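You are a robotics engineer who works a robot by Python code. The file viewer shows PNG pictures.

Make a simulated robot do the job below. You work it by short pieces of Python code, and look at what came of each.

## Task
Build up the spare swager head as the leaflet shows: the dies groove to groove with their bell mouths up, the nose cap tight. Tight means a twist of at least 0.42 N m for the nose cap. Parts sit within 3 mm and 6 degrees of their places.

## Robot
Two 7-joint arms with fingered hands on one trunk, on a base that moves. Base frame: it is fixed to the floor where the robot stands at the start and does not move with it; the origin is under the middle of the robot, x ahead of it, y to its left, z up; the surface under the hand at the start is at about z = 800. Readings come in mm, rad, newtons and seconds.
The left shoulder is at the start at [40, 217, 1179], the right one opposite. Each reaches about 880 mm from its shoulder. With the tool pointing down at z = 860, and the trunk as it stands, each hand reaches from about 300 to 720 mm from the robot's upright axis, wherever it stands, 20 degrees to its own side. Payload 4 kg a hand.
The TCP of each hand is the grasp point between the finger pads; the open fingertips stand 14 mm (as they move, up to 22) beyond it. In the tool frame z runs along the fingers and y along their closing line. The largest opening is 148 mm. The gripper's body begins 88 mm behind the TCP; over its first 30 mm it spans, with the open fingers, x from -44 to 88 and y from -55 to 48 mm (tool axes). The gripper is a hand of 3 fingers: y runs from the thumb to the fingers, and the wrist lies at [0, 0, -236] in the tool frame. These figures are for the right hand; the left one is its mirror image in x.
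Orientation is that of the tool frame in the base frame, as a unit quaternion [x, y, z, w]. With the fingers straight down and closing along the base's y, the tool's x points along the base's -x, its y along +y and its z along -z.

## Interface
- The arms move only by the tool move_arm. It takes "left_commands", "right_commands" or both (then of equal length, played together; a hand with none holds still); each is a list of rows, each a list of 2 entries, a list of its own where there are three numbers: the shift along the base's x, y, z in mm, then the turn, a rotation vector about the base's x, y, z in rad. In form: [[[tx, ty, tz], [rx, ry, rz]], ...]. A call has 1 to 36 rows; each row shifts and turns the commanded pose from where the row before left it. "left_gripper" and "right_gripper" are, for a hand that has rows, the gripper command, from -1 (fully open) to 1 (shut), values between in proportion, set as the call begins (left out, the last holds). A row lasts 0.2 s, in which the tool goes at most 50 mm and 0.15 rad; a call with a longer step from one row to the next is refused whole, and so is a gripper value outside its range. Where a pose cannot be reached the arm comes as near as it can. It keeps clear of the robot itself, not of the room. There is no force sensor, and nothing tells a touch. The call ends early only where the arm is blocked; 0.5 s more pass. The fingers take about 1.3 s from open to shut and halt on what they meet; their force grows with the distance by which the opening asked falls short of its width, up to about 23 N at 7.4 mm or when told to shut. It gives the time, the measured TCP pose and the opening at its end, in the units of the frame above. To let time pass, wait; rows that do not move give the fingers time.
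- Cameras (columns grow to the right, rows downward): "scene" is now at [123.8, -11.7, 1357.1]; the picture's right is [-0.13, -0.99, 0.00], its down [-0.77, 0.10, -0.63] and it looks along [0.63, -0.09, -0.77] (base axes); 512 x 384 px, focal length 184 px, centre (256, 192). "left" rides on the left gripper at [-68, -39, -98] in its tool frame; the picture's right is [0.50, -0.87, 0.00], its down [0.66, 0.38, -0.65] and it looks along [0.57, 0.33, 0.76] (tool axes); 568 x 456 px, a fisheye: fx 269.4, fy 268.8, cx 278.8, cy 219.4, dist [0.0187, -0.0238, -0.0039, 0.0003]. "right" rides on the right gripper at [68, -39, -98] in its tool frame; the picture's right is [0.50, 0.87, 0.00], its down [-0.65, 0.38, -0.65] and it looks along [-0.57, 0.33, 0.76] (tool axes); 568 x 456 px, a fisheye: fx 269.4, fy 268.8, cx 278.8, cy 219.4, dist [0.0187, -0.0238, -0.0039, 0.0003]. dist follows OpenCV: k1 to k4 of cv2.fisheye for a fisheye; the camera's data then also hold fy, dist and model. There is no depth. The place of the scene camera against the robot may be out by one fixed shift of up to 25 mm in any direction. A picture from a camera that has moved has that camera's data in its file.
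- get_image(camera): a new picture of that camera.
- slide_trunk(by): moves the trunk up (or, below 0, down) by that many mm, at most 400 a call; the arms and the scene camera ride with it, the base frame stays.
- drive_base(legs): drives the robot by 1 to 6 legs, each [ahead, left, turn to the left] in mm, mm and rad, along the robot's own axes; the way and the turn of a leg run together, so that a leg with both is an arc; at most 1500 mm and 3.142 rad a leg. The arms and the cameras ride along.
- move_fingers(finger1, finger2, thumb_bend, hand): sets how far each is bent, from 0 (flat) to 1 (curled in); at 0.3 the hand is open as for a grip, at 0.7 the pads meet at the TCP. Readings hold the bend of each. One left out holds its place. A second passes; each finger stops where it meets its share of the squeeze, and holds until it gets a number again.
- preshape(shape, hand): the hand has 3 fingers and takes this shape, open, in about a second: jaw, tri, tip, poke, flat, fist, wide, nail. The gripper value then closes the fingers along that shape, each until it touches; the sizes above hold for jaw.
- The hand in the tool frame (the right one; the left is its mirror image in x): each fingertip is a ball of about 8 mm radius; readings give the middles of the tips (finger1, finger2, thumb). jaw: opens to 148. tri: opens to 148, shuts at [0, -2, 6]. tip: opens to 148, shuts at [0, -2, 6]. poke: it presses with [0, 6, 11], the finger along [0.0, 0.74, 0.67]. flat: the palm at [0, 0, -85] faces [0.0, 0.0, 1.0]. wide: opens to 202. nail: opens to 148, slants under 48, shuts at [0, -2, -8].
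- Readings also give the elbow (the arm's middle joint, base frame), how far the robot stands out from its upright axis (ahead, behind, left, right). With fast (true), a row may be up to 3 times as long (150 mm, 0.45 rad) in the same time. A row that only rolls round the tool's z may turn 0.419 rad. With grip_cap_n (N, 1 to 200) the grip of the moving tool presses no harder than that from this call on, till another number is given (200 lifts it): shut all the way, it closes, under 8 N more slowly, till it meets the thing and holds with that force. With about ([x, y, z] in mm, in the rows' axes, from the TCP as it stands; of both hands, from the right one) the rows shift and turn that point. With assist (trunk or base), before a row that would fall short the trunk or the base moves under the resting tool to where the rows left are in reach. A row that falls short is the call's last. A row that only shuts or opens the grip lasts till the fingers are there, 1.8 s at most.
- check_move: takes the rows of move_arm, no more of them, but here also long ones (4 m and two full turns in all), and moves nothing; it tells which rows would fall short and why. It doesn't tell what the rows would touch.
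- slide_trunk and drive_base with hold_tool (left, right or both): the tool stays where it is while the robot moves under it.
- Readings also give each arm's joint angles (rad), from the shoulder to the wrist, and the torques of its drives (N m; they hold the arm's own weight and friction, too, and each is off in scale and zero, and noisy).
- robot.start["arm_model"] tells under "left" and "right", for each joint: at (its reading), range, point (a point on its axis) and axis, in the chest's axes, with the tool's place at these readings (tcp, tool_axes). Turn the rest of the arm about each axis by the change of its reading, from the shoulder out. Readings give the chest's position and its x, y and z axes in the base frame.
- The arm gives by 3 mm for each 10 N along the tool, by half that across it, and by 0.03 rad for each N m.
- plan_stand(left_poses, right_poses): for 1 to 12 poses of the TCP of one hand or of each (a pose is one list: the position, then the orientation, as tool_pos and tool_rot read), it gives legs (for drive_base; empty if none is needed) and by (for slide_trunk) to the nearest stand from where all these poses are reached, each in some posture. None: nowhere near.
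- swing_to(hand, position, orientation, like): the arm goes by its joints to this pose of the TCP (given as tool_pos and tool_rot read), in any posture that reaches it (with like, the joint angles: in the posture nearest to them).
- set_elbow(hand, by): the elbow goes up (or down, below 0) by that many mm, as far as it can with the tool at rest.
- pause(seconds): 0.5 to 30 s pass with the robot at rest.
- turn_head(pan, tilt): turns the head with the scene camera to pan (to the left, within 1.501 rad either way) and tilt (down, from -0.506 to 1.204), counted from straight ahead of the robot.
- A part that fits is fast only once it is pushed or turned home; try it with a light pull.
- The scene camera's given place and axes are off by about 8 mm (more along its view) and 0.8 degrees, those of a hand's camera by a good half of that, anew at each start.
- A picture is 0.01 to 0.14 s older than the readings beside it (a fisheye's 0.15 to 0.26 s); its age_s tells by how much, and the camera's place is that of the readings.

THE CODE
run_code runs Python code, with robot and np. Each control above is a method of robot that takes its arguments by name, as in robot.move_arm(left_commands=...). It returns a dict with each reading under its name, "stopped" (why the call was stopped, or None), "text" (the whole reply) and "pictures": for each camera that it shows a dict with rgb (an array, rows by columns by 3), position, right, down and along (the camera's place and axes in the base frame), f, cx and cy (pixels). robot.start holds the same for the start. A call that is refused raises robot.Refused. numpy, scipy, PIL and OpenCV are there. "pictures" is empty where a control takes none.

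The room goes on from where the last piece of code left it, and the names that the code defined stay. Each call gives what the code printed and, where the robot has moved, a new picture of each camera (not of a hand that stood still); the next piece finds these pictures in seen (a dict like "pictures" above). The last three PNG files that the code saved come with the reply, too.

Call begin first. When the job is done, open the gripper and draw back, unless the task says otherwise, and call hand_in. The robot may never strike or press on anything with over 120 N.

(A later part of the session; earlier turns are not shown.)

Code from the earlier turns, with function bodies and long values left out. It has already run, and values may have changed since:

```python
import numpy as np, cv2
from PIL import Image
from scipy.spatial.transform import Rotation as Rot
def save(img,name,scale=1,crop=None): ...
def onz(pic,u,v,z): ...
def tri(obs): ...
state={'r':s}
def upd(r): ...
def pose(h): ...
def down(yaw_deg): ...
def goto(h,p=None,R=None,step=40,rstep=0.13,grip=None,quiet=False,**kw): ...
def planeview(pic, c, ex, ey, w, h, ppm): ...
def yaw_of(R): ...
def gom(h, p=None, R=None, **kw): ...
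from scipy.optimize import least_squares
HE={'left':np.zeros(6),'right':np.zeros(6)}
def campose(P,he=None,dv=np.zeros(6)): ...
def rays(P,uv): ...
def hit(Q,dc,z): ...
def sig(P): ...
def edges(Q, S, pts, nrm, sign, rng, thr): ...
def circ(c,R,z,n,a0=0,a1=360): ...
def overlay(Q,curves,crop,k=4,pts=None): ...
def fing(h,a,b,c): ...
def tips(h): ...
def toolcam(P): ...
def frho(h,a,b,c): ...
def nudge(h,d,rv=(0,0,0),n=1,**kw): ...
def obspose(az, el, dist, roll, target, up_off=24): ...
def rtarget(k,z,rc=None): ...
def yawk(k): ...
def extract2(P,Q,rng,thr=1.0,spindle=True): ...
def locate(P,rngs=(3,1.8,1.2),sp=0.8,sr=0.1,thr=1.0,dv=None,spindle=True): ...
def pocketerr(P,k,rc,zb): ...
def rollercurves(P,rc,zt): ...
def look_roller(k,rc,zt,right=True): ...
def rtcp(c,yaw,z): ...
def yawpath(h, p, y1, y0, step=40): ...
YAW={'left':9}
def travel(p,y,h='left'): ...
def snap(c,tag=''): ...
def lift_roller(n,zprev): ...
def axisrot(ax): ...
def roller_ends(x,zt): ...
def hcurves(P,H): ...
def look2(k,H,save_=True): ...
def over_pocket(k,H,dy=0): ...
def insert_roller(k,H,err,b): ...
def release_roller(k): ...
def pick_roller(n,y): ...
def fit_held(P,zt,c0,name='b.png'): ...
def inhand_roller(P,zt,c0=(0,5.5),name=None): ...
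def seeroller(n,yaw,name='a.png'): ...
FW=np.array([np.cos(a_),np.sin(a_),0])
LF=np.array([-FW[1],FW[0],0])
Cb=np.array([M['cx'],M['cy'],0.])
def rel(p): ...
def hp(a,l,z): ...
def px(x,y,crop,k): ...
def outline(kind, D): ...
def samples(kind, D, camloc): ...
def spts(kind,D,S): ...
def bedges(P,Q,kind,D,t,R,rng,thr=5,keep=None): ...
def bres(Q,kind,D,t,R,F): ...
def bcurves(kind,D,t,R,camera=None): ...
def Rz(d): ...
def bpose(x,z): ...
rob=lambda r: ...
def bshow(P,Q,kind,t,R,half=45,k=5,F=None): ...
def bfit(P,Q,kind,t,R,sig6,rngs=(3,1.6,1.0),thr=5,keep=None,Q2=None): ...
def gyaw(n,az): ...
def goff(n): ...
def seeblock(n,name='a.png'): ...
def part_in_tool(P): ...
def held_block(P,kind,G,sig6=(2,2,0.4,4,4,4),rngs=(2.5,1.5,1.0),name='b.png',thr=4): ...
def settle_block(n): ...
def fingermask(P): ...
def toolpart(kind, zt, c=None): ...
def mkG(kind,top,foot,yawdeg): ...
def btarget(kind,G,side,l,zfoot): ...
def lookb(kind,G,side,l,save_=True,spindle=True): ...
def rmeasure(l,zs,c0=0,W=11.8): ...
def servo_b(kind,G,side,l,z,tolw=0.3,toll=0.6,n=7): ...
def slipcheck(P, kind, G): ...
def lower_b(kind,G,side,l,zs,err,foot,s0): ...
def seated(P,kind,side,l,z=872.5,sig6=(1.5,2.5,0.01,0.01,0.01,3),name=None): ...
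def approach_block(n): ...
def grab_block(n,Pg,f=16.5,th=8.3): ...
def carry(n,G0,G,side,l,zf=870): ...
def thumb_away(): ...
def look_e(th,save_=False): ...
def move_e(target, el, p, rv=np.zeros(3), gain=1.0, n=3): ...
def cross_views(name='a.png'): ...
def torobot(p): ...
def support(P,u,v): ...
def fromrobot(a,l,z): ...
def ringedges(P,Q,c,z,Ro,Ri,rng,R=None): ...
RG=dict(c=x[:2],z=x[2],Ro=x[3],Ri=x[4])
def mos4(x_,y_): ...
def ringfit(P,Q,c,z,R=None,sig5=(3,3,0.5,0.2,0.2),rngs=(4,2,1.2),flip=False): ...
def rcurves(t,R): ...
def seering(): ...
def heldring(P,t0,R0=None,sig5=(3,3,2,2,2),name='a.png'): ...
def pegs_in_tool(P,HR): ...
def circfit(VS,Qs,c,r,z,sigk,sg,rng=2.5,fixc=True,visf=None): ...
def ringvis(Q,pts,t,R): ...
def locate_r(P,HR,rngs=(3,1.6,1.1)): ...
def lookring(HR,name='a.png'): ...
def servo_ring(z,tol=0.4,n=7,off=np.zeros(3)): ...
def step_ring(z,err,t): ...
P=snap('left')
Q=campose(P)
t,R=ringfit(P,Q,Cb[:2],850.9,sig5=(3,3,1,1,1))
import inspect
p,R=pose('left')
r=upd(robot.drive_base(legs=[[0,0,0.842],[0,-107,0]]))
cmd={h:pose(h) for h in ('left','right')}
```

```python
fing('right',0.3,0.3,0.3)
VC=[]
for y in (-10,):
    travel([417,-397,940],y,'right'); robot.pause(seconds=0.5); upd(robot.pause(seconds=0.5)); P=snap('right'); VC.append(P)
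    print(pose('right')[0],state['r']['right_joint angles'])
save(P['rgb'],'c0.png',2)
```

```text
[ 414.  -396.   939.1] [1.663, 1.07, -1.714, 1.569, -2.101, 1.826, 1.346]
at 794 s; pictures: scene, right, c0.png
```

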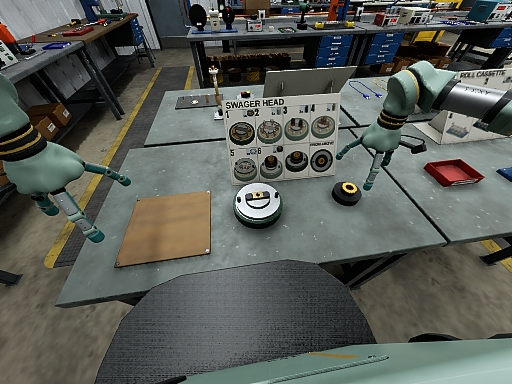

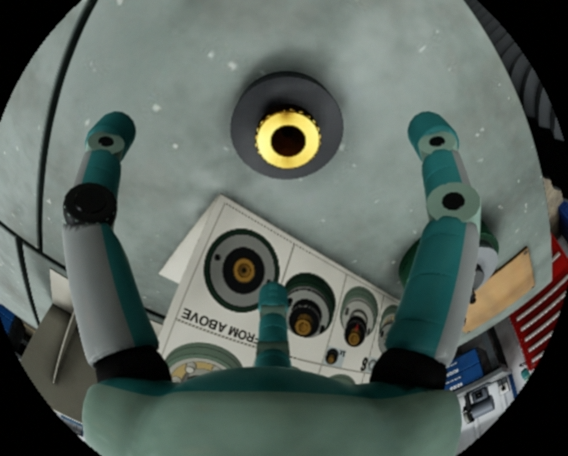

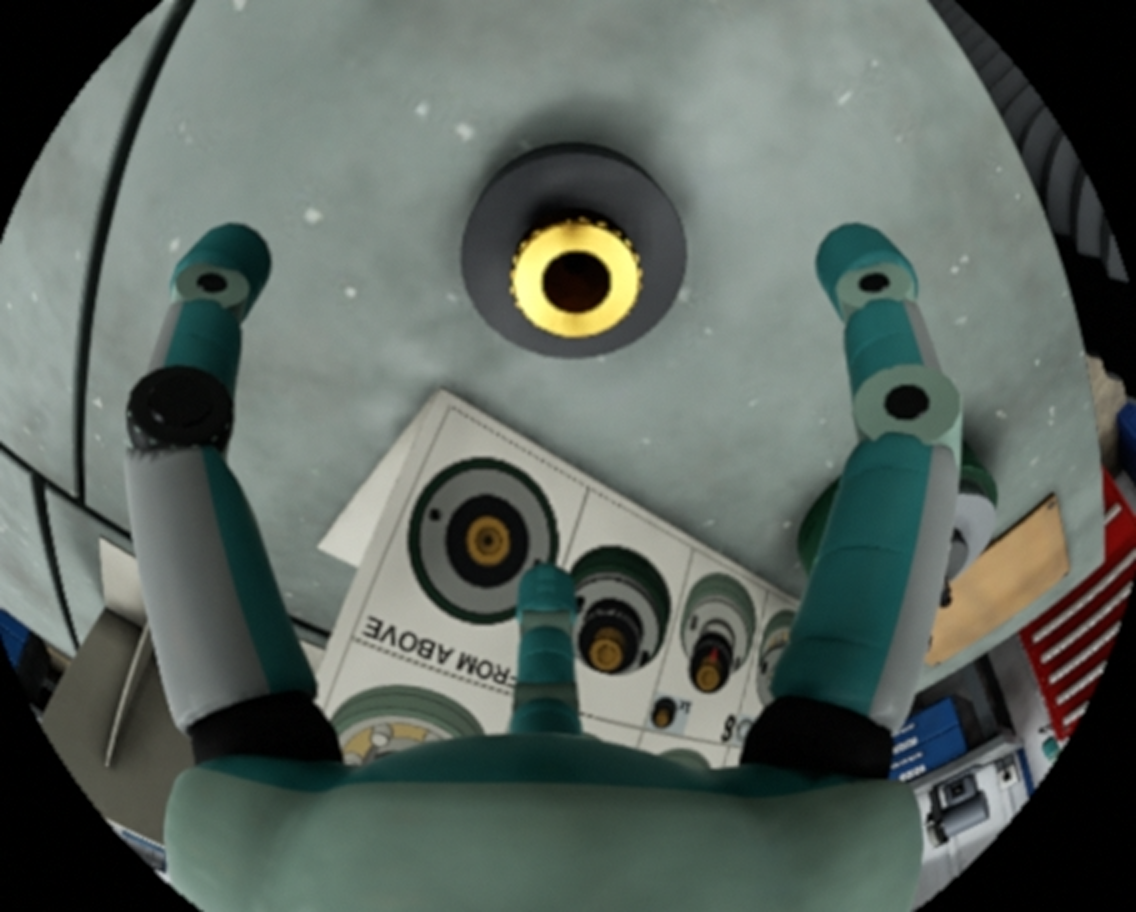

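```python
print(robot.start['arm_model']['right'])
for y,z in ((-70,925),(50,910),(110,930),(170,910)):
    travel([417,-397,z],y,'right'); P=snap('right'); VC.append(P)
    print(pose('right')[0],state['r']['right_joint angles'],state['r']['right_elbow'])
save(np.hstack([P['rgb'][20:260,160:420] for P in VC[1:]]),'c0.png',1.5)
```

```text
{'at': [1.83993, 0.33301, -1.28962, 1.93924, -2.01917, 2.27765, 2.43281], 'range': [[-1.15192, 2.96706], [-0.40143, 2.56563], [-2.56563, 2.56563], [0.03491, 2.51327], [-2.86234, 2.86234], [-2.86234, 2.86234], [-3.00197, 3.00197]], 'point': [[35.3, -147.9, 0.8], [35.3, -218.0, 0.7], [135.0, -253.9, 28.6], [374.5, -310.2, 104.3], [392.2, -223.9, 136.4], [370.4, -41.7, 181.3], [370.7, -41.6, 126.3]], 'axis': [[0.0, -1.0, -0.0012], [0.2698, 0.0012, -0.9629], [0.91, -0.3272, 0.2546], [-0.3466, -0.2633, 0.9003], [-0.1154, 0.9645, 0.2377], [-0.6541, 0.5644, -0.5036], [0.0067, 0.0016, -1.0]], 'slides': [False, False, False, False, False, False, False], 'tcp': [372.0, -41.3, -54.4], 'tool_axes': [[-1.0, 0.0, -0.0067], [-0.0001, 1.0, 0.0016], [0.0067, 0.0016, -1.0]]}
[ 419.7 -398.4  925.5] [1.532, 1.059, -1.578, 1.538, -2.173, 1.843, 2.365] [136.1, -412.6, 1178.7]
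[ 417.7 -397.4  910.6] [1.632, 1.058, -1.78, 1.55, -2.051, 1.686, 0.347] [137.8, -408.6, 1186.9]
[ 413.3 -396.   929.4] [1.742, 1.056, -1.895, 1.564, -1.99, 1.67, -0.688] [136.5, -408.7, 1216.1]
[ 419.3 -398.4  909. ] [1.742, 1.033, -1.969, 1.538, -1.939, 1.573, -1.702] [141.7, -406.4, 1211.1]
at 808 s; pictures: scene, right, c0.png
```

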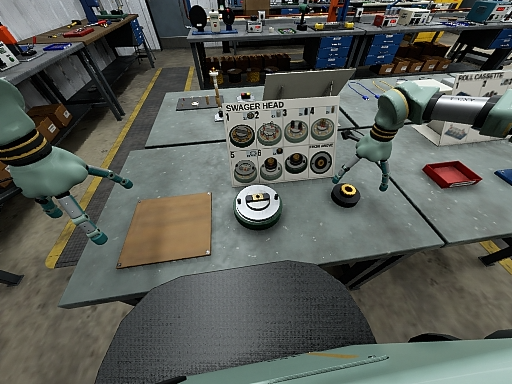

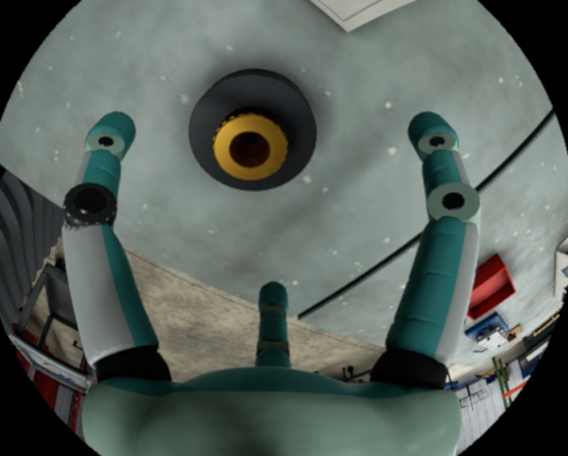

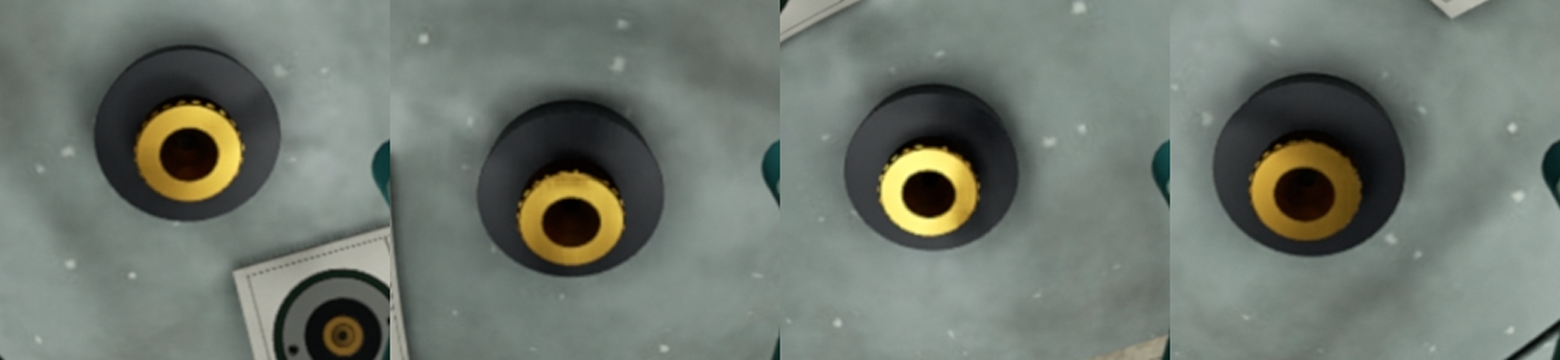

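```python
VH=[]
travel([440,-300,980],140,'right')
for y,z in ((170,945),(110,930),(50,950),(-10,930),(-60,945)):
    if y==170: travel([Cb[0],Cb[1],980],y,'right')
    travel([Cb[0],Cb[1],z],y,'right'); P=snap('right'); VH.append(P)
    print(pose('right')[0],state['r']['right_joint angles'],state['r']['right_elbow'])
save(np.hstack([P['rgb'][10:280,140:440] for P in VH]),'c0.png',1.2)
```

```text
[511.1 -67.8 945.7] [1.71, 0.41, -1.773, 1.731, -1.979, 1.677, -0.93] [325.2, -279.5, 1225.3]
[513.8 -68.7 928.9] [1.609, 0.414, -1.679, 1.719, -2.11, 1.777, 0.087] [331.3, -281.5, 1195.4]
[513.7 -67.4 950.1] [1.557, 0.419, -1.536, 1.721, -2.215, 1.944, 1.047] [327.8, -282.8, 1179.2]
[511.8 -66.4 928.3] [1.422, 0.407, -1.408, 1.719, -2.405, 2.091, 2.0] [326.7, -277.5, 1136.8]
[512.6 -69.6 947.3] [1.374, 0.387, -1.278, 1.719, -2.567, 2.29, 2.747] [328.9, -273.1, 1123.2]
at 824 s; pictures: scene, right, c0.png
```

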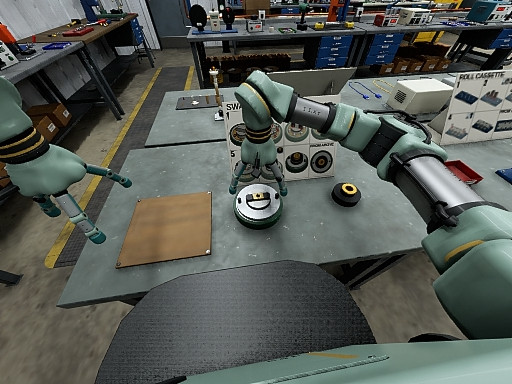

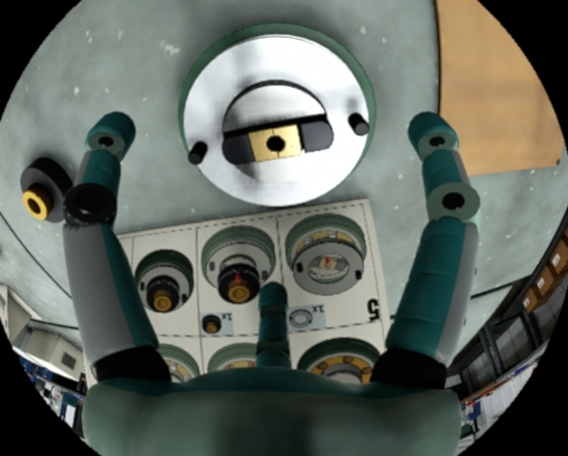

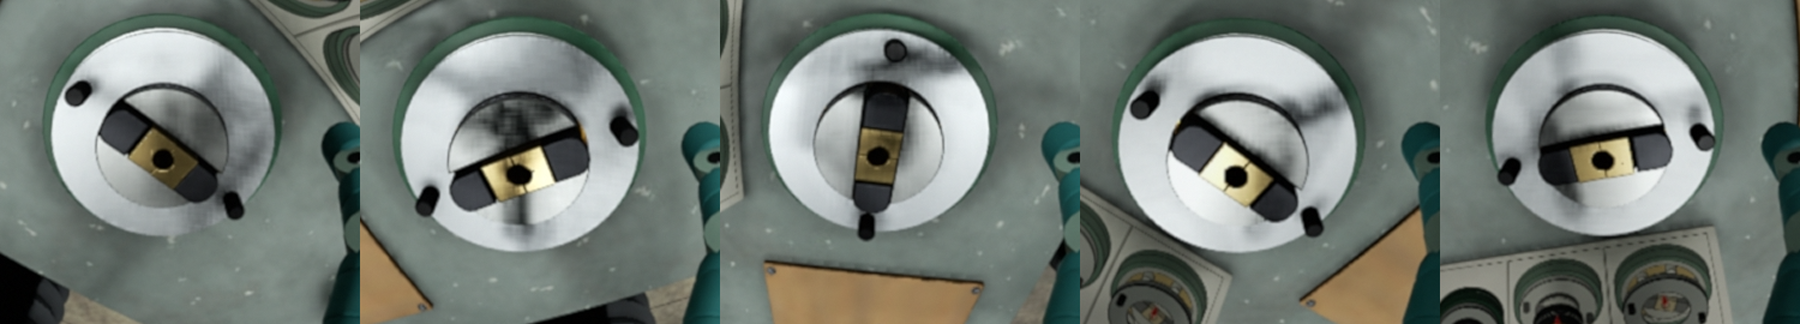

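```python
def ell_init(P):
    # knob hole centre by colour
    a=P['rgb'].astype(float); Y=(a[...,0]-a[...,2]>60)&(a[...,0]>a[...,1])
    Y[230:]=0; Y[:, :180]=0; Y[:,400:]=0
    n,lab,st,ce=cv2.connectedComponentsWithStats(Y.astype(np.uint8)); i=1+st[1:,4].argmax()
    m=(lab==i).astype(np.uint8); cs,hi=cv2.findContours(m,cv2.RETR_CCOMP,cv2.CHAIN_APPROX_NONE)
    cs=sorted(cs,key=len)[::-1]
    return cv2.fitEllipse(cs[1]),cv2.fitEllipse(cs[0])
for P in VC:
    e1,e0=ell_init(P); Q=campose(P); print(e1,e0, onz(Q,np.array(e1[0]),850) if True else None)
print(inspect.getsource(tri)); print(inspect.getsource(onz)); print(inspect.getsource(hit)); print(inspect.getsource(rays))
for P in VH:
    Q=campose(P); t,R=ringfit(P,Q,Cb,850.8,sig5=(8,8,8,2,2),rngs=(8,4,2,1.2)); print(t,np.degrees(R.as_rotvec()),ringfit.q)
```

```text
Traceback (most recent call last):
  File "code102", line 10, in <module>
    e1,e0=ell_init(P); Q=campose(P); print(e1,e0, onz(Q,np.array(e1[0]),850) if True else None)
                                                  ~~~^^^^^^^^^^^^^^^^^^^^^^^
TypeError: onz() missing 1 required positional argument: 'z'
at 824 s; pictures: none, as the robot has not moved
```

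```python
for P in VC:
    e1,e0=ell_init(P); Q=campose(P); print(np.round(e1[0],1),np.round(e1[1],1),np.round(e0[1],1), onz(Q,*e1[0],850))
for P in VH:
    Q=campose(P); t,R=ringfit(P,Q,Cb[:2],850.8,sig5=(8,8,8,2,2),rngs=(8,4,2,1.2)); print(t,np.degrees(R.as_rotvec()),ringfit.q)
```

```text
[264.2 142.6] [12.9 27. ] [57.5 63.9] [ 422.06 -403.77  850.  ]
[285.4 122.5] [35.3 38.9] [64.6 70.4] [ 410.71 -385.64  850.  ]
[280.3 167.7] [32.8 38.7] [61.1 69.8] [ 417.96 -385.67  850.  ]
[258.6 148.8] [31.4 35.3] [59. 65.] [ 417.48 -381.03  850.  ]
[249.6 149.1] [36.7 40.9] [64.2 72. ] [ 415.66 -380.41  850.  ]
[509.59 -65.41 846.3 ] [1.33 0.24 0.  ] (153, 129)
[514.12 -64.39 846.33] [ 0.38 -0.43  0.  ] (176, 149)
[518.4  -67.96 847.05] [-0.53 -0.52  0.  ] (172, 160)
[516.12 -70.62 845.88] [-1.09 -0.24  0.  ] (173, 149)
[512.6  -74.04 846.47] [-0.49  0.21  0.  ] (175, 142)
at 824 s; pictures: none, as the robot has not moved
```

```python
def fitall(HE0,cc0,verbose=True):
    VS=VH+VC; n=len(VS)
    # circles: ring centre(2), hole centre(2) , cap centre(2), knob hole r, knob R, knob z, disc R, disc z
    g=np.array([*Cb[:2],*Cb[:2],*cc0,12.5,23.5,852,50,825.,850.8])
    x=np.r_[HE0,g,np.zeros(6*n)]
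    sdv=np.tile([0.4,0.4,0.4,0.15,0.15,0.15],n)
    def circles(g,P):
        if any(P is v for v in VH): return [('ro',g[0:2],RG['Ro'],g[11],'B',-1,12),('dh',g[2:4],6.7,g[11]+22.7,'R',1,12)]
        return [('kh',g[4:6],g[6],g[8],'Y',1,10),('ko',g[4:6],g[7],g[8],'Y',-1,10),('do',g[4:6],g[9],g[10],'L',1,8)]
    for rng in (6,4,2.5,1.5,1.2):
        F=[]
        for i,P in enumerate(VS):
            Q=campose(P,x[:6],x[18+6*i:24+6*i]); f=[]
            for nm,c,R,z,k,sg,th in circles(x[6:18],P):
                p,nr=circ(c,R,z,90 if R>20 else 40)
                if nm in('do','ko'):
                    v=Q['position']-p; m=(v[:,:2]*nr[:,:2]).sum(1)<0; p,nr=p[m],nr[m]
                U,_=edges(Q,sig(P)[k],p,nr,sg,min(rng,R*0.6),th); f.append((U,rays(P,U) if len(U) else np.zeros((0,3))))
            F.append(f)
        def res(x):
            r=[]
            for i,P in enumerate(VS):
                Q=campose(P,x[:6],x[18+6*i:24+6*i])
                for (nm,c,R,z,k,sg,th),(U,dc) in zip(circles(x[6:18],P),F[i]):
                    if len(U): r.append(0.5*rob((np.linalg.norm(hit(Q,dc,z)-c,axis=1)-R)/(0.25*max(1,rng/1.5))))
            return np.r_[np.concatenate(r),x[:3]/4,x[3:6]/0.5,x[18:]/sdv,(x[17]-850.8)/0.7]
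        so=least_squares(res,x,max_nfev=25); x=so.x
        if verbose: print(rng,np.round(x[:6],2),np.round(x[6:18],2),round(so.cost,1))
    fitall.F=F; fitall.VS=VS; fitall.circles=circles
    return x
xa=fitall(np.zeros(6),(414,-384))
print(np.round(xa[18:].reshape(-1,6),2))
ims=[]
for i,P in enumerate(VH+VC):
    if i in (0,3,6,7,9):
        Q=campose(P,xa[:6],xa[18+6*i:24+6*i])
        cur=[circ(c,R,z,60)[0] for nm,c,R,z,k,sg,th in fitall.circles(xa[6:18],P)]
        ims.append(overlay(Q,cur,(170,20,390,240),2))
save(np.hstack(ims),'c0.png',0.9)
```

```text
6 [ 2.6   0.75 -3.7  -0.57  0.22 -0.01] [ 513.21  -68.39  513.22  -68.27  414.5  -383.06   13.09   24.44  847.7    47.98  826.85  850.69] 24.6
4 [ 2.63  0.65 -4.24 -0.6   0.32  0.  ] [ 513.17  -68.62  513.36  -68.61  414.45 -382.98   13.13   24.55  847.46   47.96  826.69  850.67] 33.4
2.5 [ 2.64  0.57 -4.29 -0.62  0.33  0.01] [ 513.15  -68.63  513.37  -68.66  414.43 -382.97   13.17   24.53  847.42   47.98  826.65  850.67] 53.5
1.5 [ 2.75  0.45 -4.3  -0.65  0.32  0.02] [ 513.14  -68.66  513.38  -68.8   414.4  -382.96   13.21   24.54  847.33   48.    826.61  850.67] 77.5
1.2 [ 2.84  0.49 -4.29 -0.63  0.29  0.02] [ 513.13  -68.66  513.35  -68.72  414.39 -382.97   13.19   24.55  847.3    48.    826.6   850.67] 64.7
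[[ 0.09 -0.14  0.04 -0.07 -0.06 -0.  ]
 [ 0.08  0.06  0.03  0.02 -0.03 -0.  ]
 [-0.47  0.33 -0.35  0.08  0.1  -0.  ]
 [ 0.19 -0.7   0.4  -0.09 -0.02 -0.  ]
 [ 0.11  0.44 -0.07  0.09  0.03  0.  ]
 [ 0.01  0.07 -0.01  0.04  0.01 -0.  ]
 [ 0.2  -0.08 -0.14 -0.08 -0.02 -0.01]
 [-0.08 -0.12 -0.3  -0.01 -0.01  0.  ]
 [ 0.26 -0.24 -0.12 -0.03 -0.03 -0.01]
 [-0.38  0.37  0.57  0.04  0.08  0.01]]
at 824 s; pictures: c0.png
```

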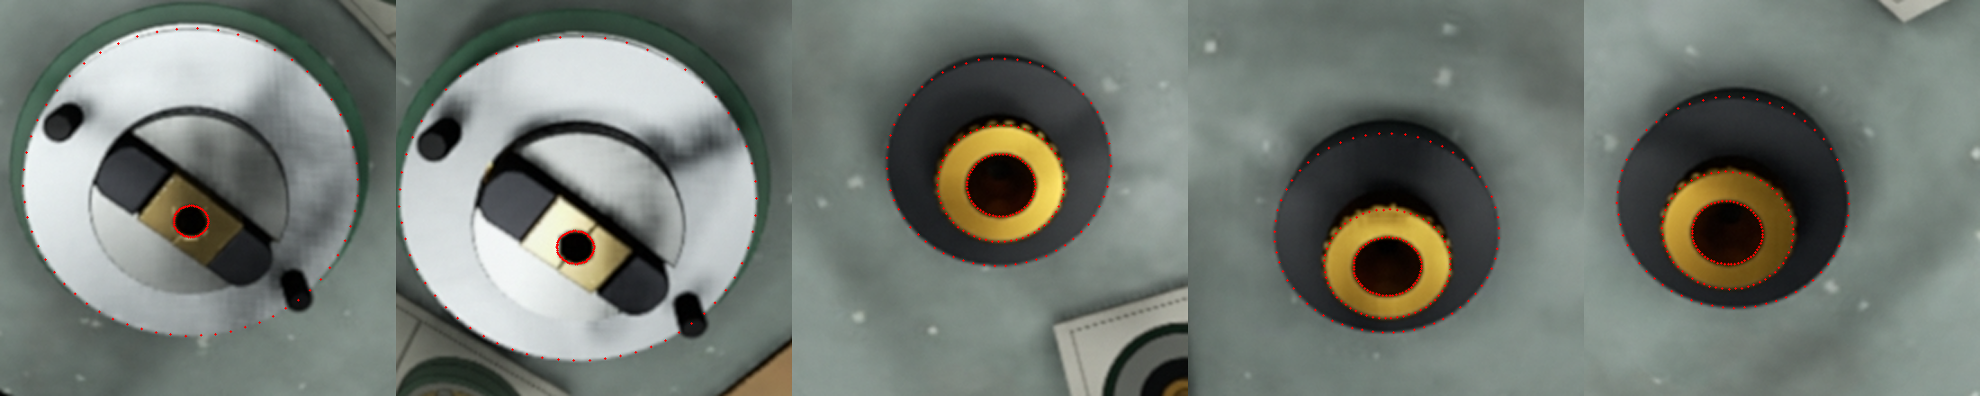

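```python
HE['right']=xa[:6].copy(); Ch=np.array([513.2,-68.7]); Cc=xa[10:12].copy()
save(np.hstack([VH[4]['rgb'][140:240,10:110],VH[3]['rgb'][40:140,30:130]]),'c1.png',6)
# offset view, tool down: camera looks along azimuth 30+yaw
y=-110; az=np.radians(30+y)
travel([470,-180,960],-50,'right')
c=robot.check_move(right_commands=[[ (np.array([Cc[0]-130*np.cos(az),Cc[1]-130*np.sin(az),860])-pose('right')[0]).tolist(),[0,0,np.radians(y+50)] ]]); print(c['text'])
```

```text
right hand would fall short: row 1 (row 1: joint 5, 7 at its end (1 is at the shoulder); short by 14.0 mm and 0.105 rad; another posture of the arm reaches the last pose; with assist the robot looks for a place from which the rows are in reach)
right fingertips at the last pose, as now bent (base frame): [[454.0, -203.0, 853.0], [406.0, -335.0, 853.0], [314.0, -227.0, 852.0]]
at 826 s; pictures: scene, right, c1.png
```

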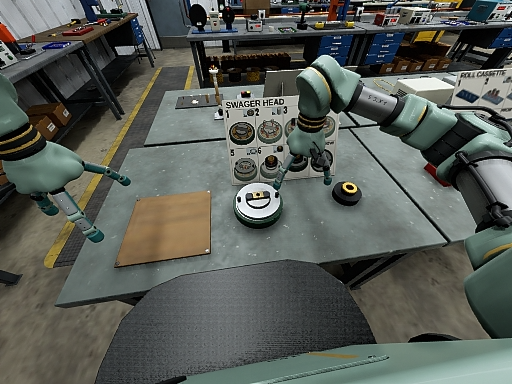

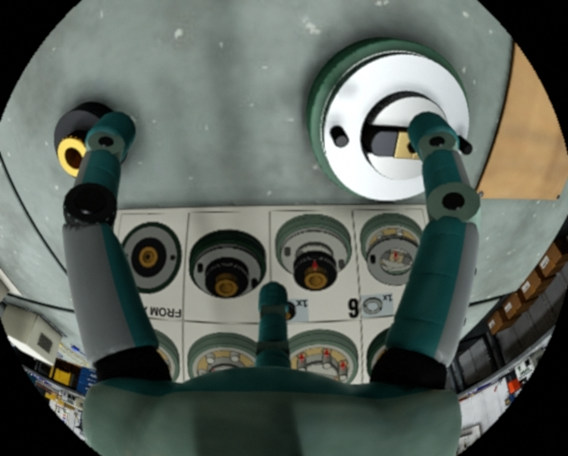

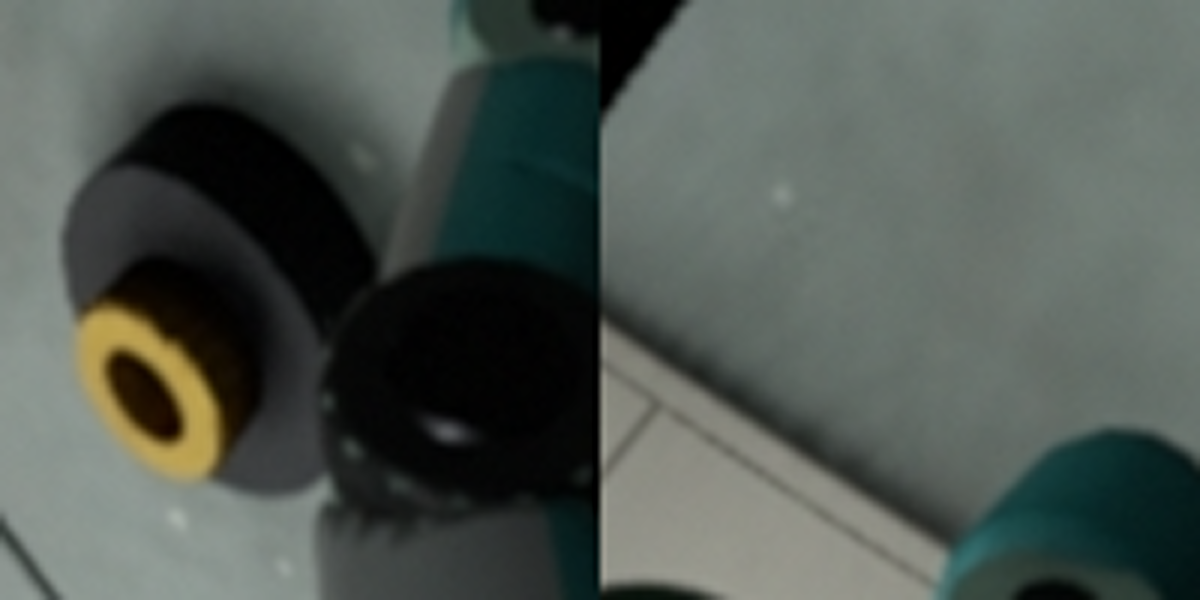

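```python
CP=dict(kh=13.19,ko=24.55,do=48.0,zk=47.3,zd=26.6)
def capfit(P,Q,t0,R0=None,sig5=(3,3,2,1,1),rngs=(4,2,1.2),usedisc=True):
    # t0: centre of the knob's top; returns refined (t,R)
    x=np.zeros(5); sig5=np.array(sig5,float); R0=Rot.identity() if R0 is None else R0
    mk=lambda x:(np.array(t0,float)+x[:3],Rot.from_rotvec(np.radians([x[3],x[4],0]))*R0)
    Rm=np.array([Q['right'],Q['down'],Q['along']]); o=Q['position']
    CS=[('kh',CP['kh'],0,'Y',1,8),('ko',CP['ko'],0,'Y',-1,8)]+([('do',CP['do'],CP['zd']-CP['zk'],'L',1,8)] if usedisc else [])
    def res(x,F):
        t,R=mk(x); ax=R.apply([0,0,1.]); r=[]
        for (nm,rad,dz,*_),(U,dc) in zip(CS,F):
            if not len(U): continue
            tt=t+dz*ax; d=dc@Rm; X=o+d*(((tt-o)@ax)/(d@ax))[:,None]; r.append(np.linalg.norm(X-tt,axis=1)-rad)
        return np.concatenate(r)
    for rng in rngs:
        t,R=mk(x); F=[]
        for nm,rad,dz,k,sg,th in CS:
            p,n=circ((0,0),rad,dz,90 if rad>20 else 50); p,n=R.apply(p)+t,R.apply(n)
            if nm!='kh':
                m=((o-p)*n).sum(1)<0; p,n=p[m],n[m]
            U,_=edges(Q,sig(P)[k],p,n,sg,rng,th)
            if len(U): U=U[fingermask(P)[np.round(U[:,1]).astype(int),np.round(U[:,0]).astype(int)]==0]
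            F.append((U,rays(P,U) if len(U) else None))
        so=least_squares(lambda x:np.r_[rob(res(x,F)/0.4),x/sig5],x,x_scale=sig5); x=so.x
    r=res(x,F); capfit.q=(len(r),int((abs(r)<0.35).sum())); capfit.U=np.vstack([f[0] for f in F if len(f[0])]); capfit.x=x
    return mk(x)
def capcurves(t,R):
    return [R.apply(circ((0,0),r,dz,60)[0])+t for r,dz in ((CP['kh'],0),(CP['ko'],0),(CP['do'],CP['zd']-CP['zk']))]
travel([440,-300,970],60,'right')
frho('right',45,45,45)
travel([Cc[0],Cc[1],930],200,'right')
travel([Cc[0],Cc[1],880],200,'right')
P=snap('right'); Q=campose(P); t,R=capfit(P,Q,[*Cc,847.3]); print(t,np.degrees(R.as_rotvec()),capfit.q,P['bp'][0],state['r']['right_joint angles']); print(tips('right'))
save(overlay(Q,capcurves(t,R),(150,40,420,300),3,capfit.U),'c0.png')
```

```text
[ 414.25 -382.53  846.51] [-0.12  0.15  0.  ] (151, 136) [ 415.48 -383.22  877.88] [1.655, 1.04, -1.897, 1.588, -1.995, 1.56, -2.162]
[[ 39.3  22.4   6. ]
 [-39.3  21.5   5.9]
 [  0.1 -45.3   6. ]]
at 838 s; pictures: scene, right, c0.png
```

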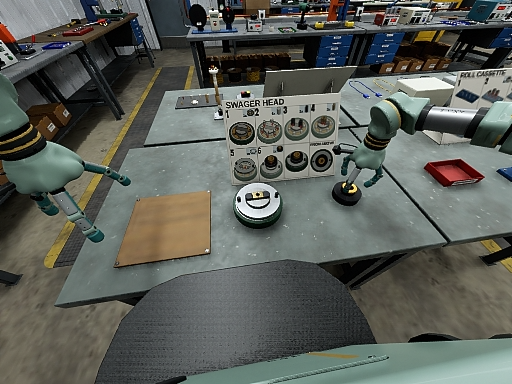

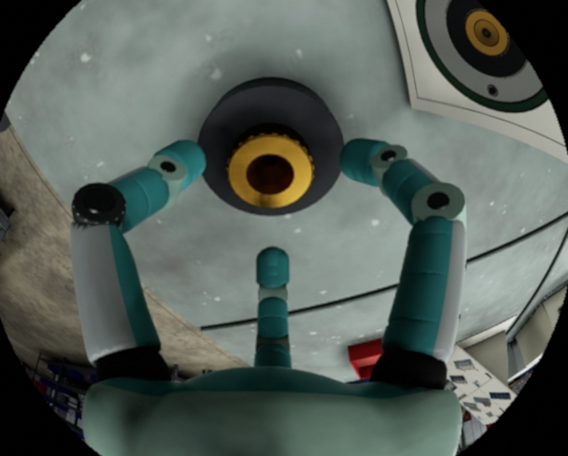

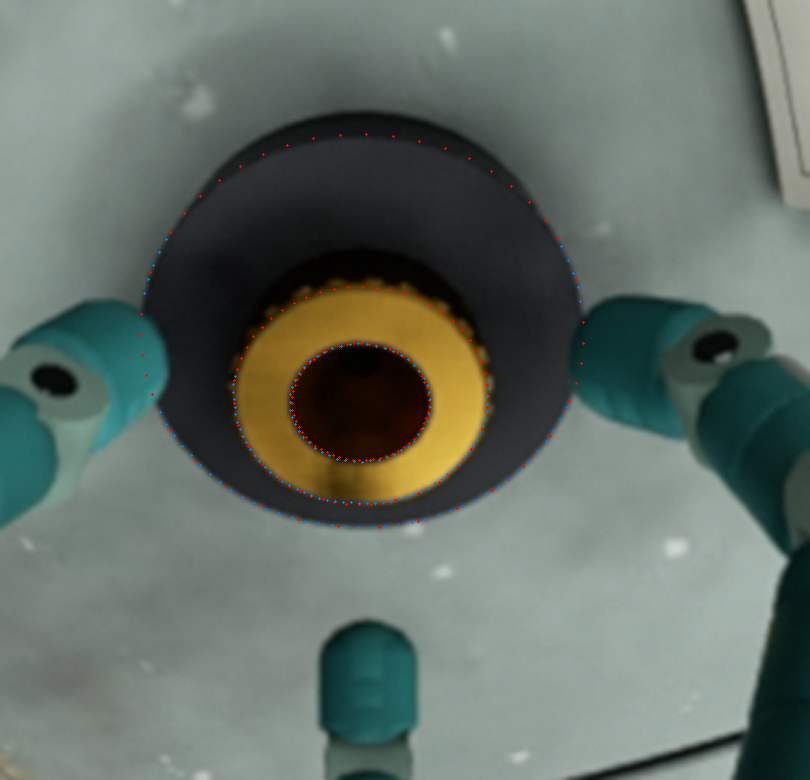

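```python
def capmeas(t0,**kw):
    P=snap('right'); Q=campose(P); t,R=capfit(P,Q,t0,**kw); p,Rt=P['bp']
    tt=Rt.inv().apply(t-p)
    print('cap',np.round(t,2),'tilt',np.round(np.degrees(R.as_rotvec())[:2],2),capfit.q,'tool',np.round(p,2),'cap-tool',np.round(t-p,2),'tooltilt',np.round(np.degrees(np.cross([0,0,-1],Rt.apply([0,0,1])))[:2],2),'yaw',round(yaw_of(Rt),2))
    return P,Q,t,R
gom('right',[414.3,-382.7,856],down(200),step=12)
P,Q,t,R=capmeas([414.3,-382.7,846.8])
d=t-P['bp'][0]
nudge('right',[d[0],d[1],d[2]-2.0],n=2)
P,Q,t,R=capmeas(t)
save(overlay(Q,capcurves(t,R),(130,40,440,340),3,capfit.U),'c0.png')
```

```text
right t 838.7 pos [ 414.4 -381.6  856.8] cmd-err [0.1 1.1 0.8] rot-err deg [ 0.3   0.29 -0.19] w 63.0 stopped None
cap [ 414.44 -382.53  847.33] tilt [-0.09  0.14] (149, 128) tool [ 414.19 -381.88  856.76] cap-tool [ 0.25 -0.65 -9.43] tooltilt [0.19 0.35] yaw -160.15
cap [ 415.   -382.98  847.01] tilt [-0.04  0.1 ] (145, 121) tool [ 414.82 -382.47  845.79] cap-tool [ 0.18 -0.52  1.23] tooltilt [0.21 0.33] yaw -160.13
at 840 s; pictures: scene, right, c0.png
```

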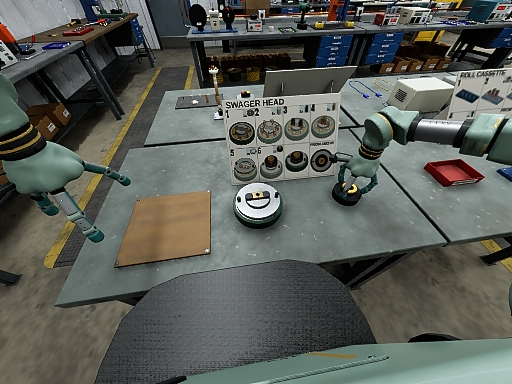

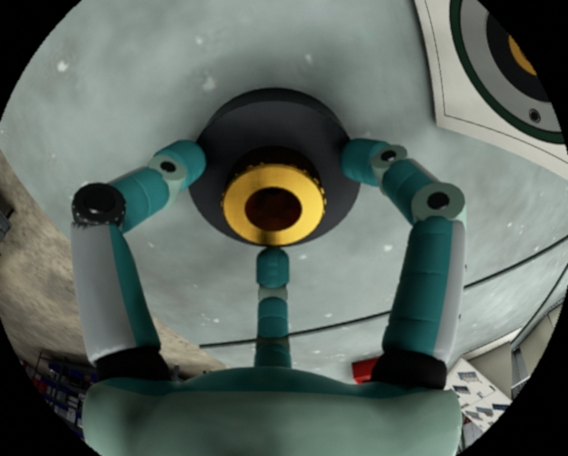

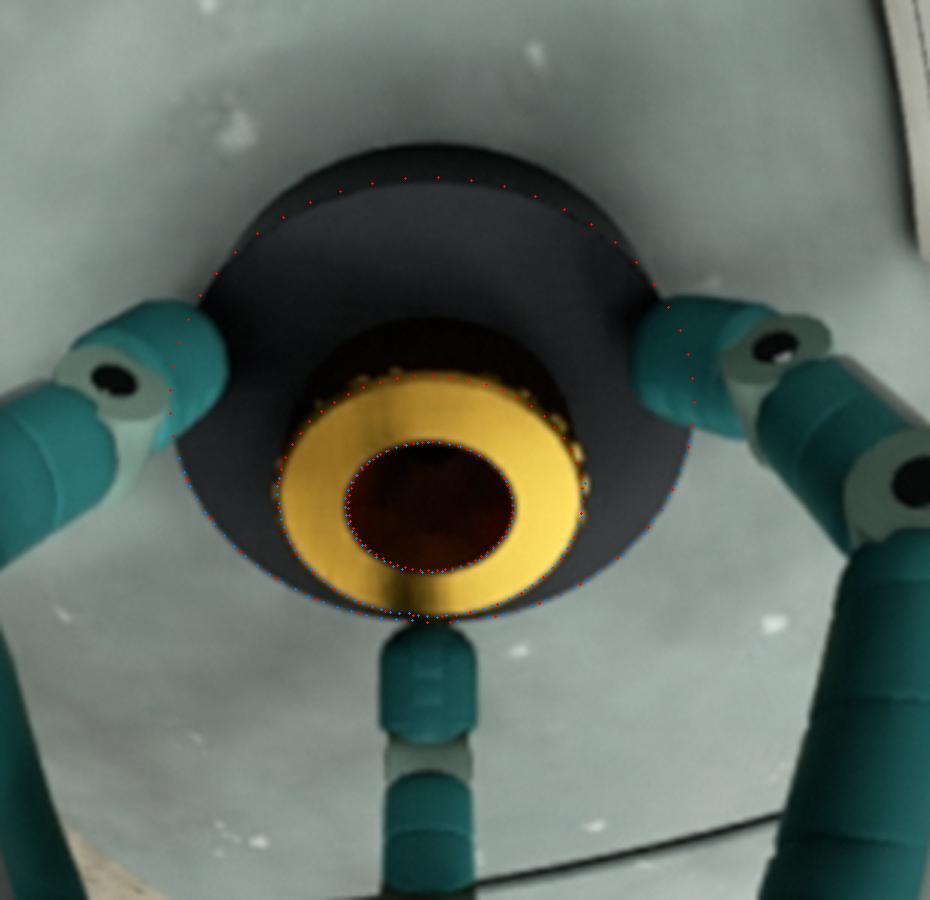

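```python
nudge('right',[0.1,-0.4,-1.5])
frho('right',36,36,36); print(tips('right'))
P,Q,t,R=capmeas(t)
frho('right',25,25,25); print(tips('right'),np.linalg.norm(tips('right')[:,:2],axis=1),state['r']['right_bend'])
P,Q,t,R=capmeas(t)
print(state['r']['right_joint torques'])
save(overlay(Q,capcurves(t,R),(130,40,440,340),3,capfit.U),'c0.png')
```

```text
[[ 32.8  19.1   5.8]
 [-33.5  19.4   5.9]
 [ -0.5 -38.    5.7]]
cap [ 414.75 -382.9   846.76] tilt [-0.17  0.13] (133, 108) tool [ 414.16 -383.35  842.96] cap-tool [0.59 0.45 3.79] tooltilt [0.16 0.33] yaw -160.15
[[ 26.1  15.9   6.5]
 [-25.7  15.9   7.3]
 [  0.2 -27.7   7.1]] [30.56 30.22 27.7 ] [0.57, 0.58, 0.6]
cap [ 414.5  -383.16  846.5 ] tilt [-0.18  0.2 ] (129, 108) tool [ 413.66 -381.87  843.86] cap-tool [ 0.84 -1.29  2.64] tooltilt [0.06 0.1 ] yaw -159.96
[14.33, 1.02, 6.1, -1.34, -0.5, -0.3, 0.04]
at 845 s; pictures: scene, right, c0.png
```

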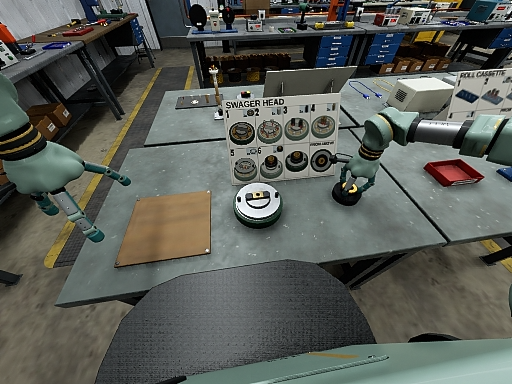

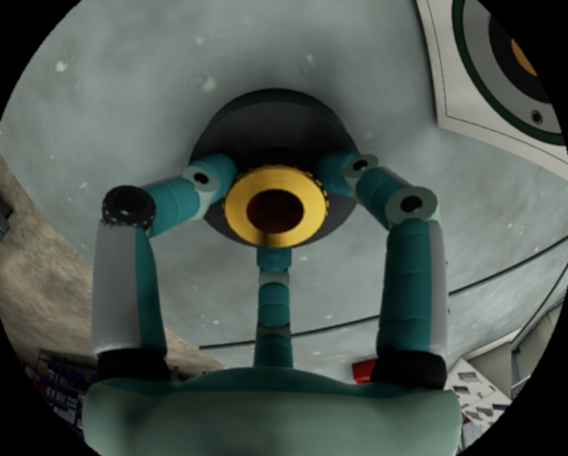

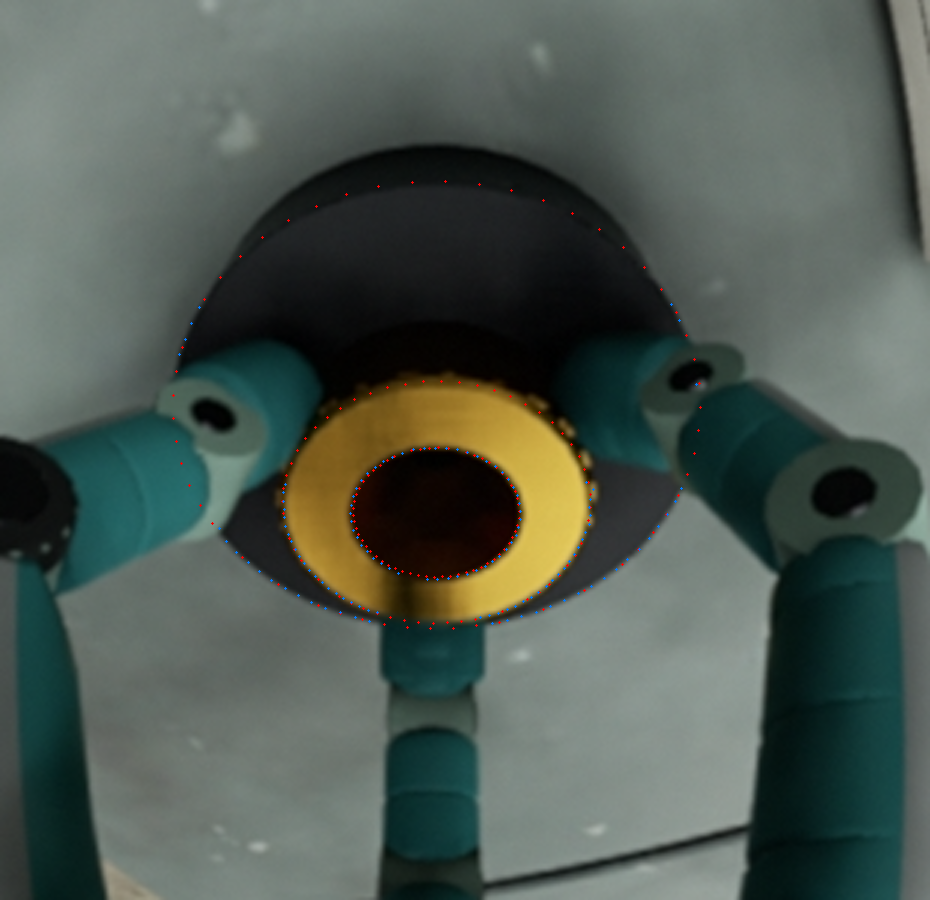

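```python
nudge('right',[0,0,16],n=4)
P,Q,t,R=capmeas(pose('right')[0]+[0.8,-1.3,2.6],sig5=(3,3,3,2,2))
print(tips('right'),state['r']['right_joint torques'])
save(overlay(Q,capcurves(t,R),(130,40,440,340),3,capfit.U),'c0.png')
```

```text
cap [ 414.06 -387.64  861.68] tilt [2.97 1.75] (130, 113) tool [ 412.72 -383.74  859.78] cap-tool [ 1.33 -3.9   1.89] tooltilt [0.08 0.29] yaw -160.09
[[ 25.8  17.3   8.6]
 [-26.6  17.3   8.7]
 [  0.1 -25.9   6.1]] [17.28, -0.41, 8.11, -0.66, 0.06, 0.03, -0.05]
at 847 s; pictures: scene, right, c0.png
```

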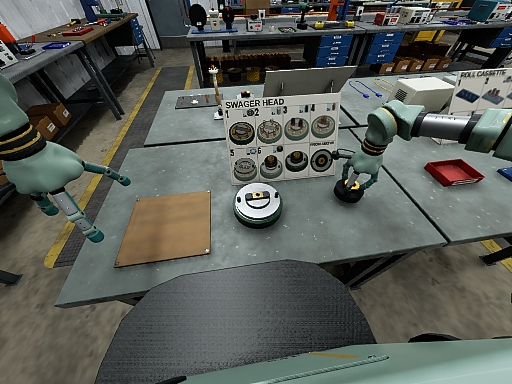

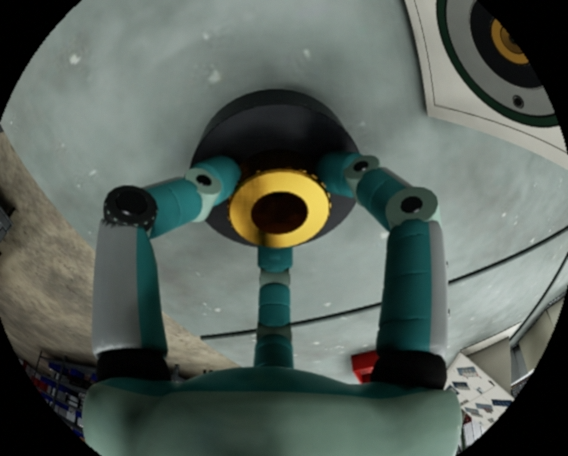

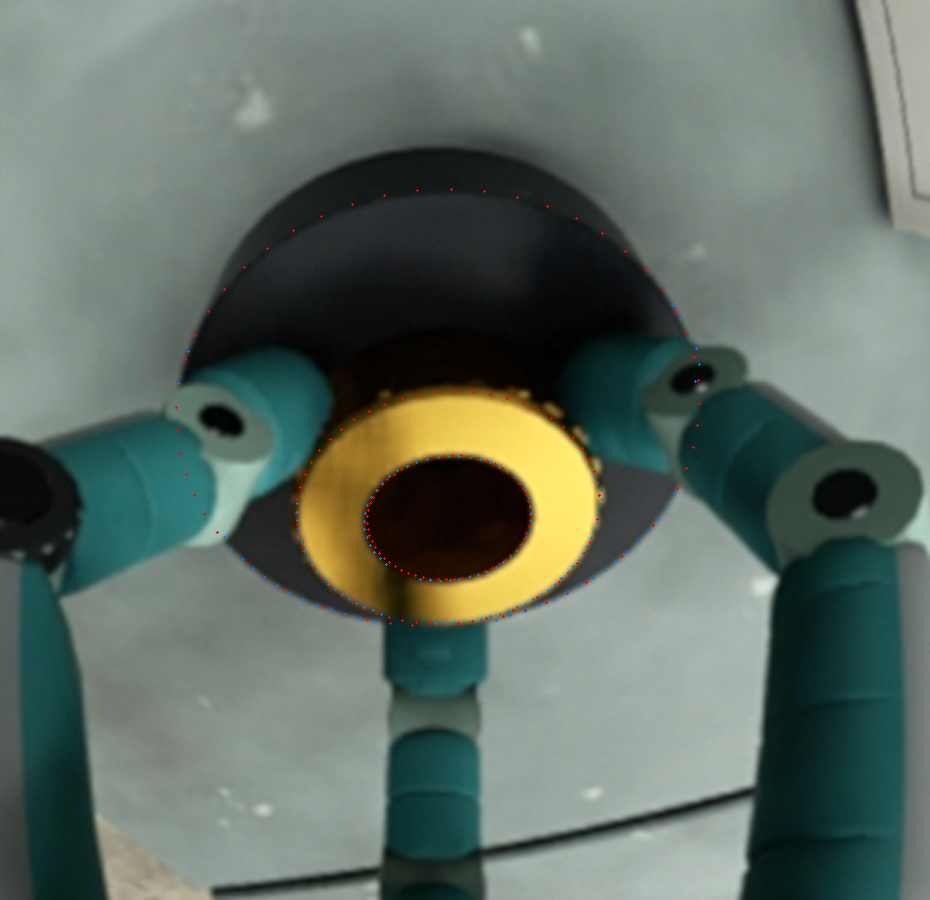

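```python
nudge('right',[0,0,-15],n=5)
frho('right',38,38,38)
P,Q,t,R=capmeas([414.3,-383.5,847])
d=t-P['bp'][0]
nudge('right',[d[0],d[1],d[2]-3.8])
P,Q,t,R=capmeas(t)
frho('right',33,33,31); print(tips('right'))
frho('right',22,22,28.3); print(tips('right'),np.linalg.norm(tips('right')[:,:2],axis=1),state['r']['right_bend'])
P,Q,t,R=capmeas(t)
print(state['r']['right_joint torques'])
save(overlay(Q,capcurves(t,R),(130,40,440,340),3,capfit.U),'c0.png')
```

```text
cap [ 414.31 -384.79  847.15] tilt [-0.1   0.26] (134, 118) tool [ 413.2  -383.34  843.98] cap-tool [ 1.11 -1.45  3.17] tooltilt [0.03 0.32] yaw -160.09
cap [ 414.75 -384.5   847.23] tilt [-0.14  0.22] (137, 118) tool [ 414.22 -384.5   843.63] cap-tool [0.53 0.   3.61] tooltilt [0.01 0.3 ] yaw -160.1
[[ 29.1  17.5   6.2]
 [-28.5  17.1   5.5]
 [ -0.2 -31.4   5.9]]
[[ 26.5  15.8   7.4]
 [-26.4  14.8   9. ]
 [  0.2 -29.2   7.2]] [30.85 30.27 29.2 ] [0.57, 0.58, 0.59]
cap [ 414.27 -383.89  846.25] tilt [-0.19  0.21] (130, 110) tool [ 413.81 -383.25  844.29] cap-tool [ 0.46 -0.65  1.96] tooltilt [-0.15  0.03] yaw -160.07
[13.55, 0.37, 5.89, -0.78, -0.03, -0.19, 0.05]
at 854 s; pictures: scene, right, c0.png
```

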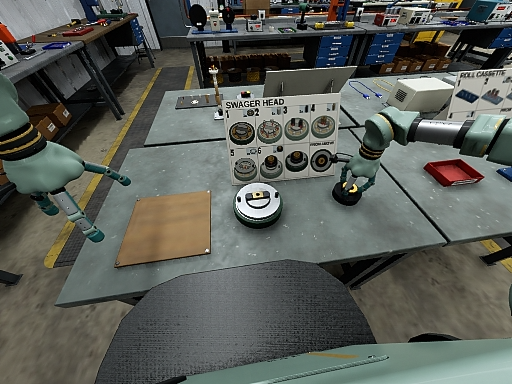

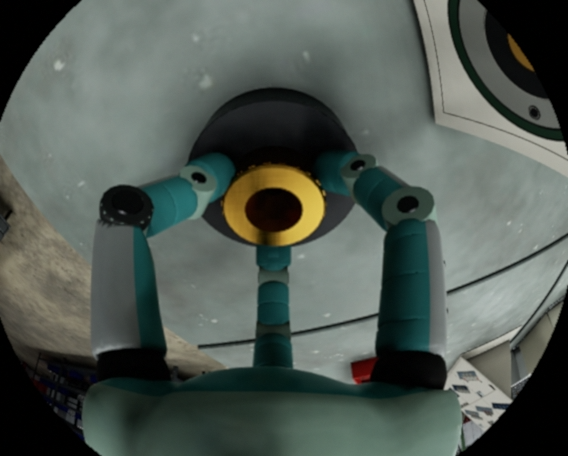

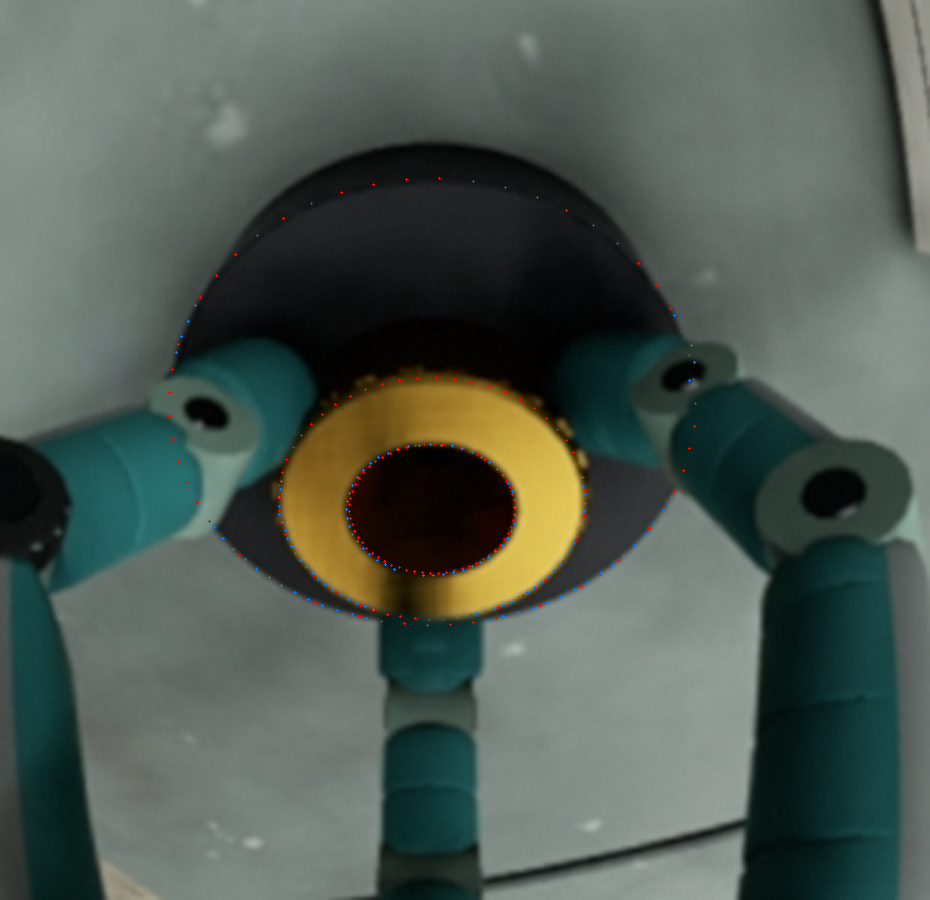

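```python
nudge('right',[0,0,16],n=4)
P,Q,t,R=capmeas(pose('right')[0]+[0.5,-1,2],sig5=(3,3,3,3,3))
print(tips('right'),state['r']['right_joint torques'])
robot.pause(seconds=1.5)
P,Q,t,R=capmeas(t,sig5=(3,3,3,3,3))
print(tips('right'),state['r']['right_joint torques'])
save(overlay(Q,capcurves(t,R),(130,40,440,340),3,capfit.U),'c0.png')
```

```text
cap [ 415.24 -386.8   861.95] tilt [2.69 1.99] (130, 115) tool [ 413.97 -384.53  860.96] cap-tool [ 1.26 -2.27  0.99] tooltilt [0.11 0.25] yaw -160.06
[[ 26.7  17.9   9.3]
 [-26.6  15.4   8.1]
 [ -0.4 -27.6   5.7]] [16.86, -0.23, 7.88, -0.72, 0.08, 0.0, 0.04]
cap [ 415.3  -386.7   861.85] tilt [2.68 2.01] (130, 113) tool [ 414.02 -384.44  860.86] cap-tool [ 1.28 -2.27  0.99] tooltilt [0.11 0.25] yaw -160.06
[[ 26.7  17.9   9.3]
 [-26.6  15.4   8.1]
 [ -0.4 -27.6   5.7]] [17.03, -0.2, 8.38, -1.01, 0.07, -0.03, -0.05]
at 857 s; pictures: scene, right, c0.png
```

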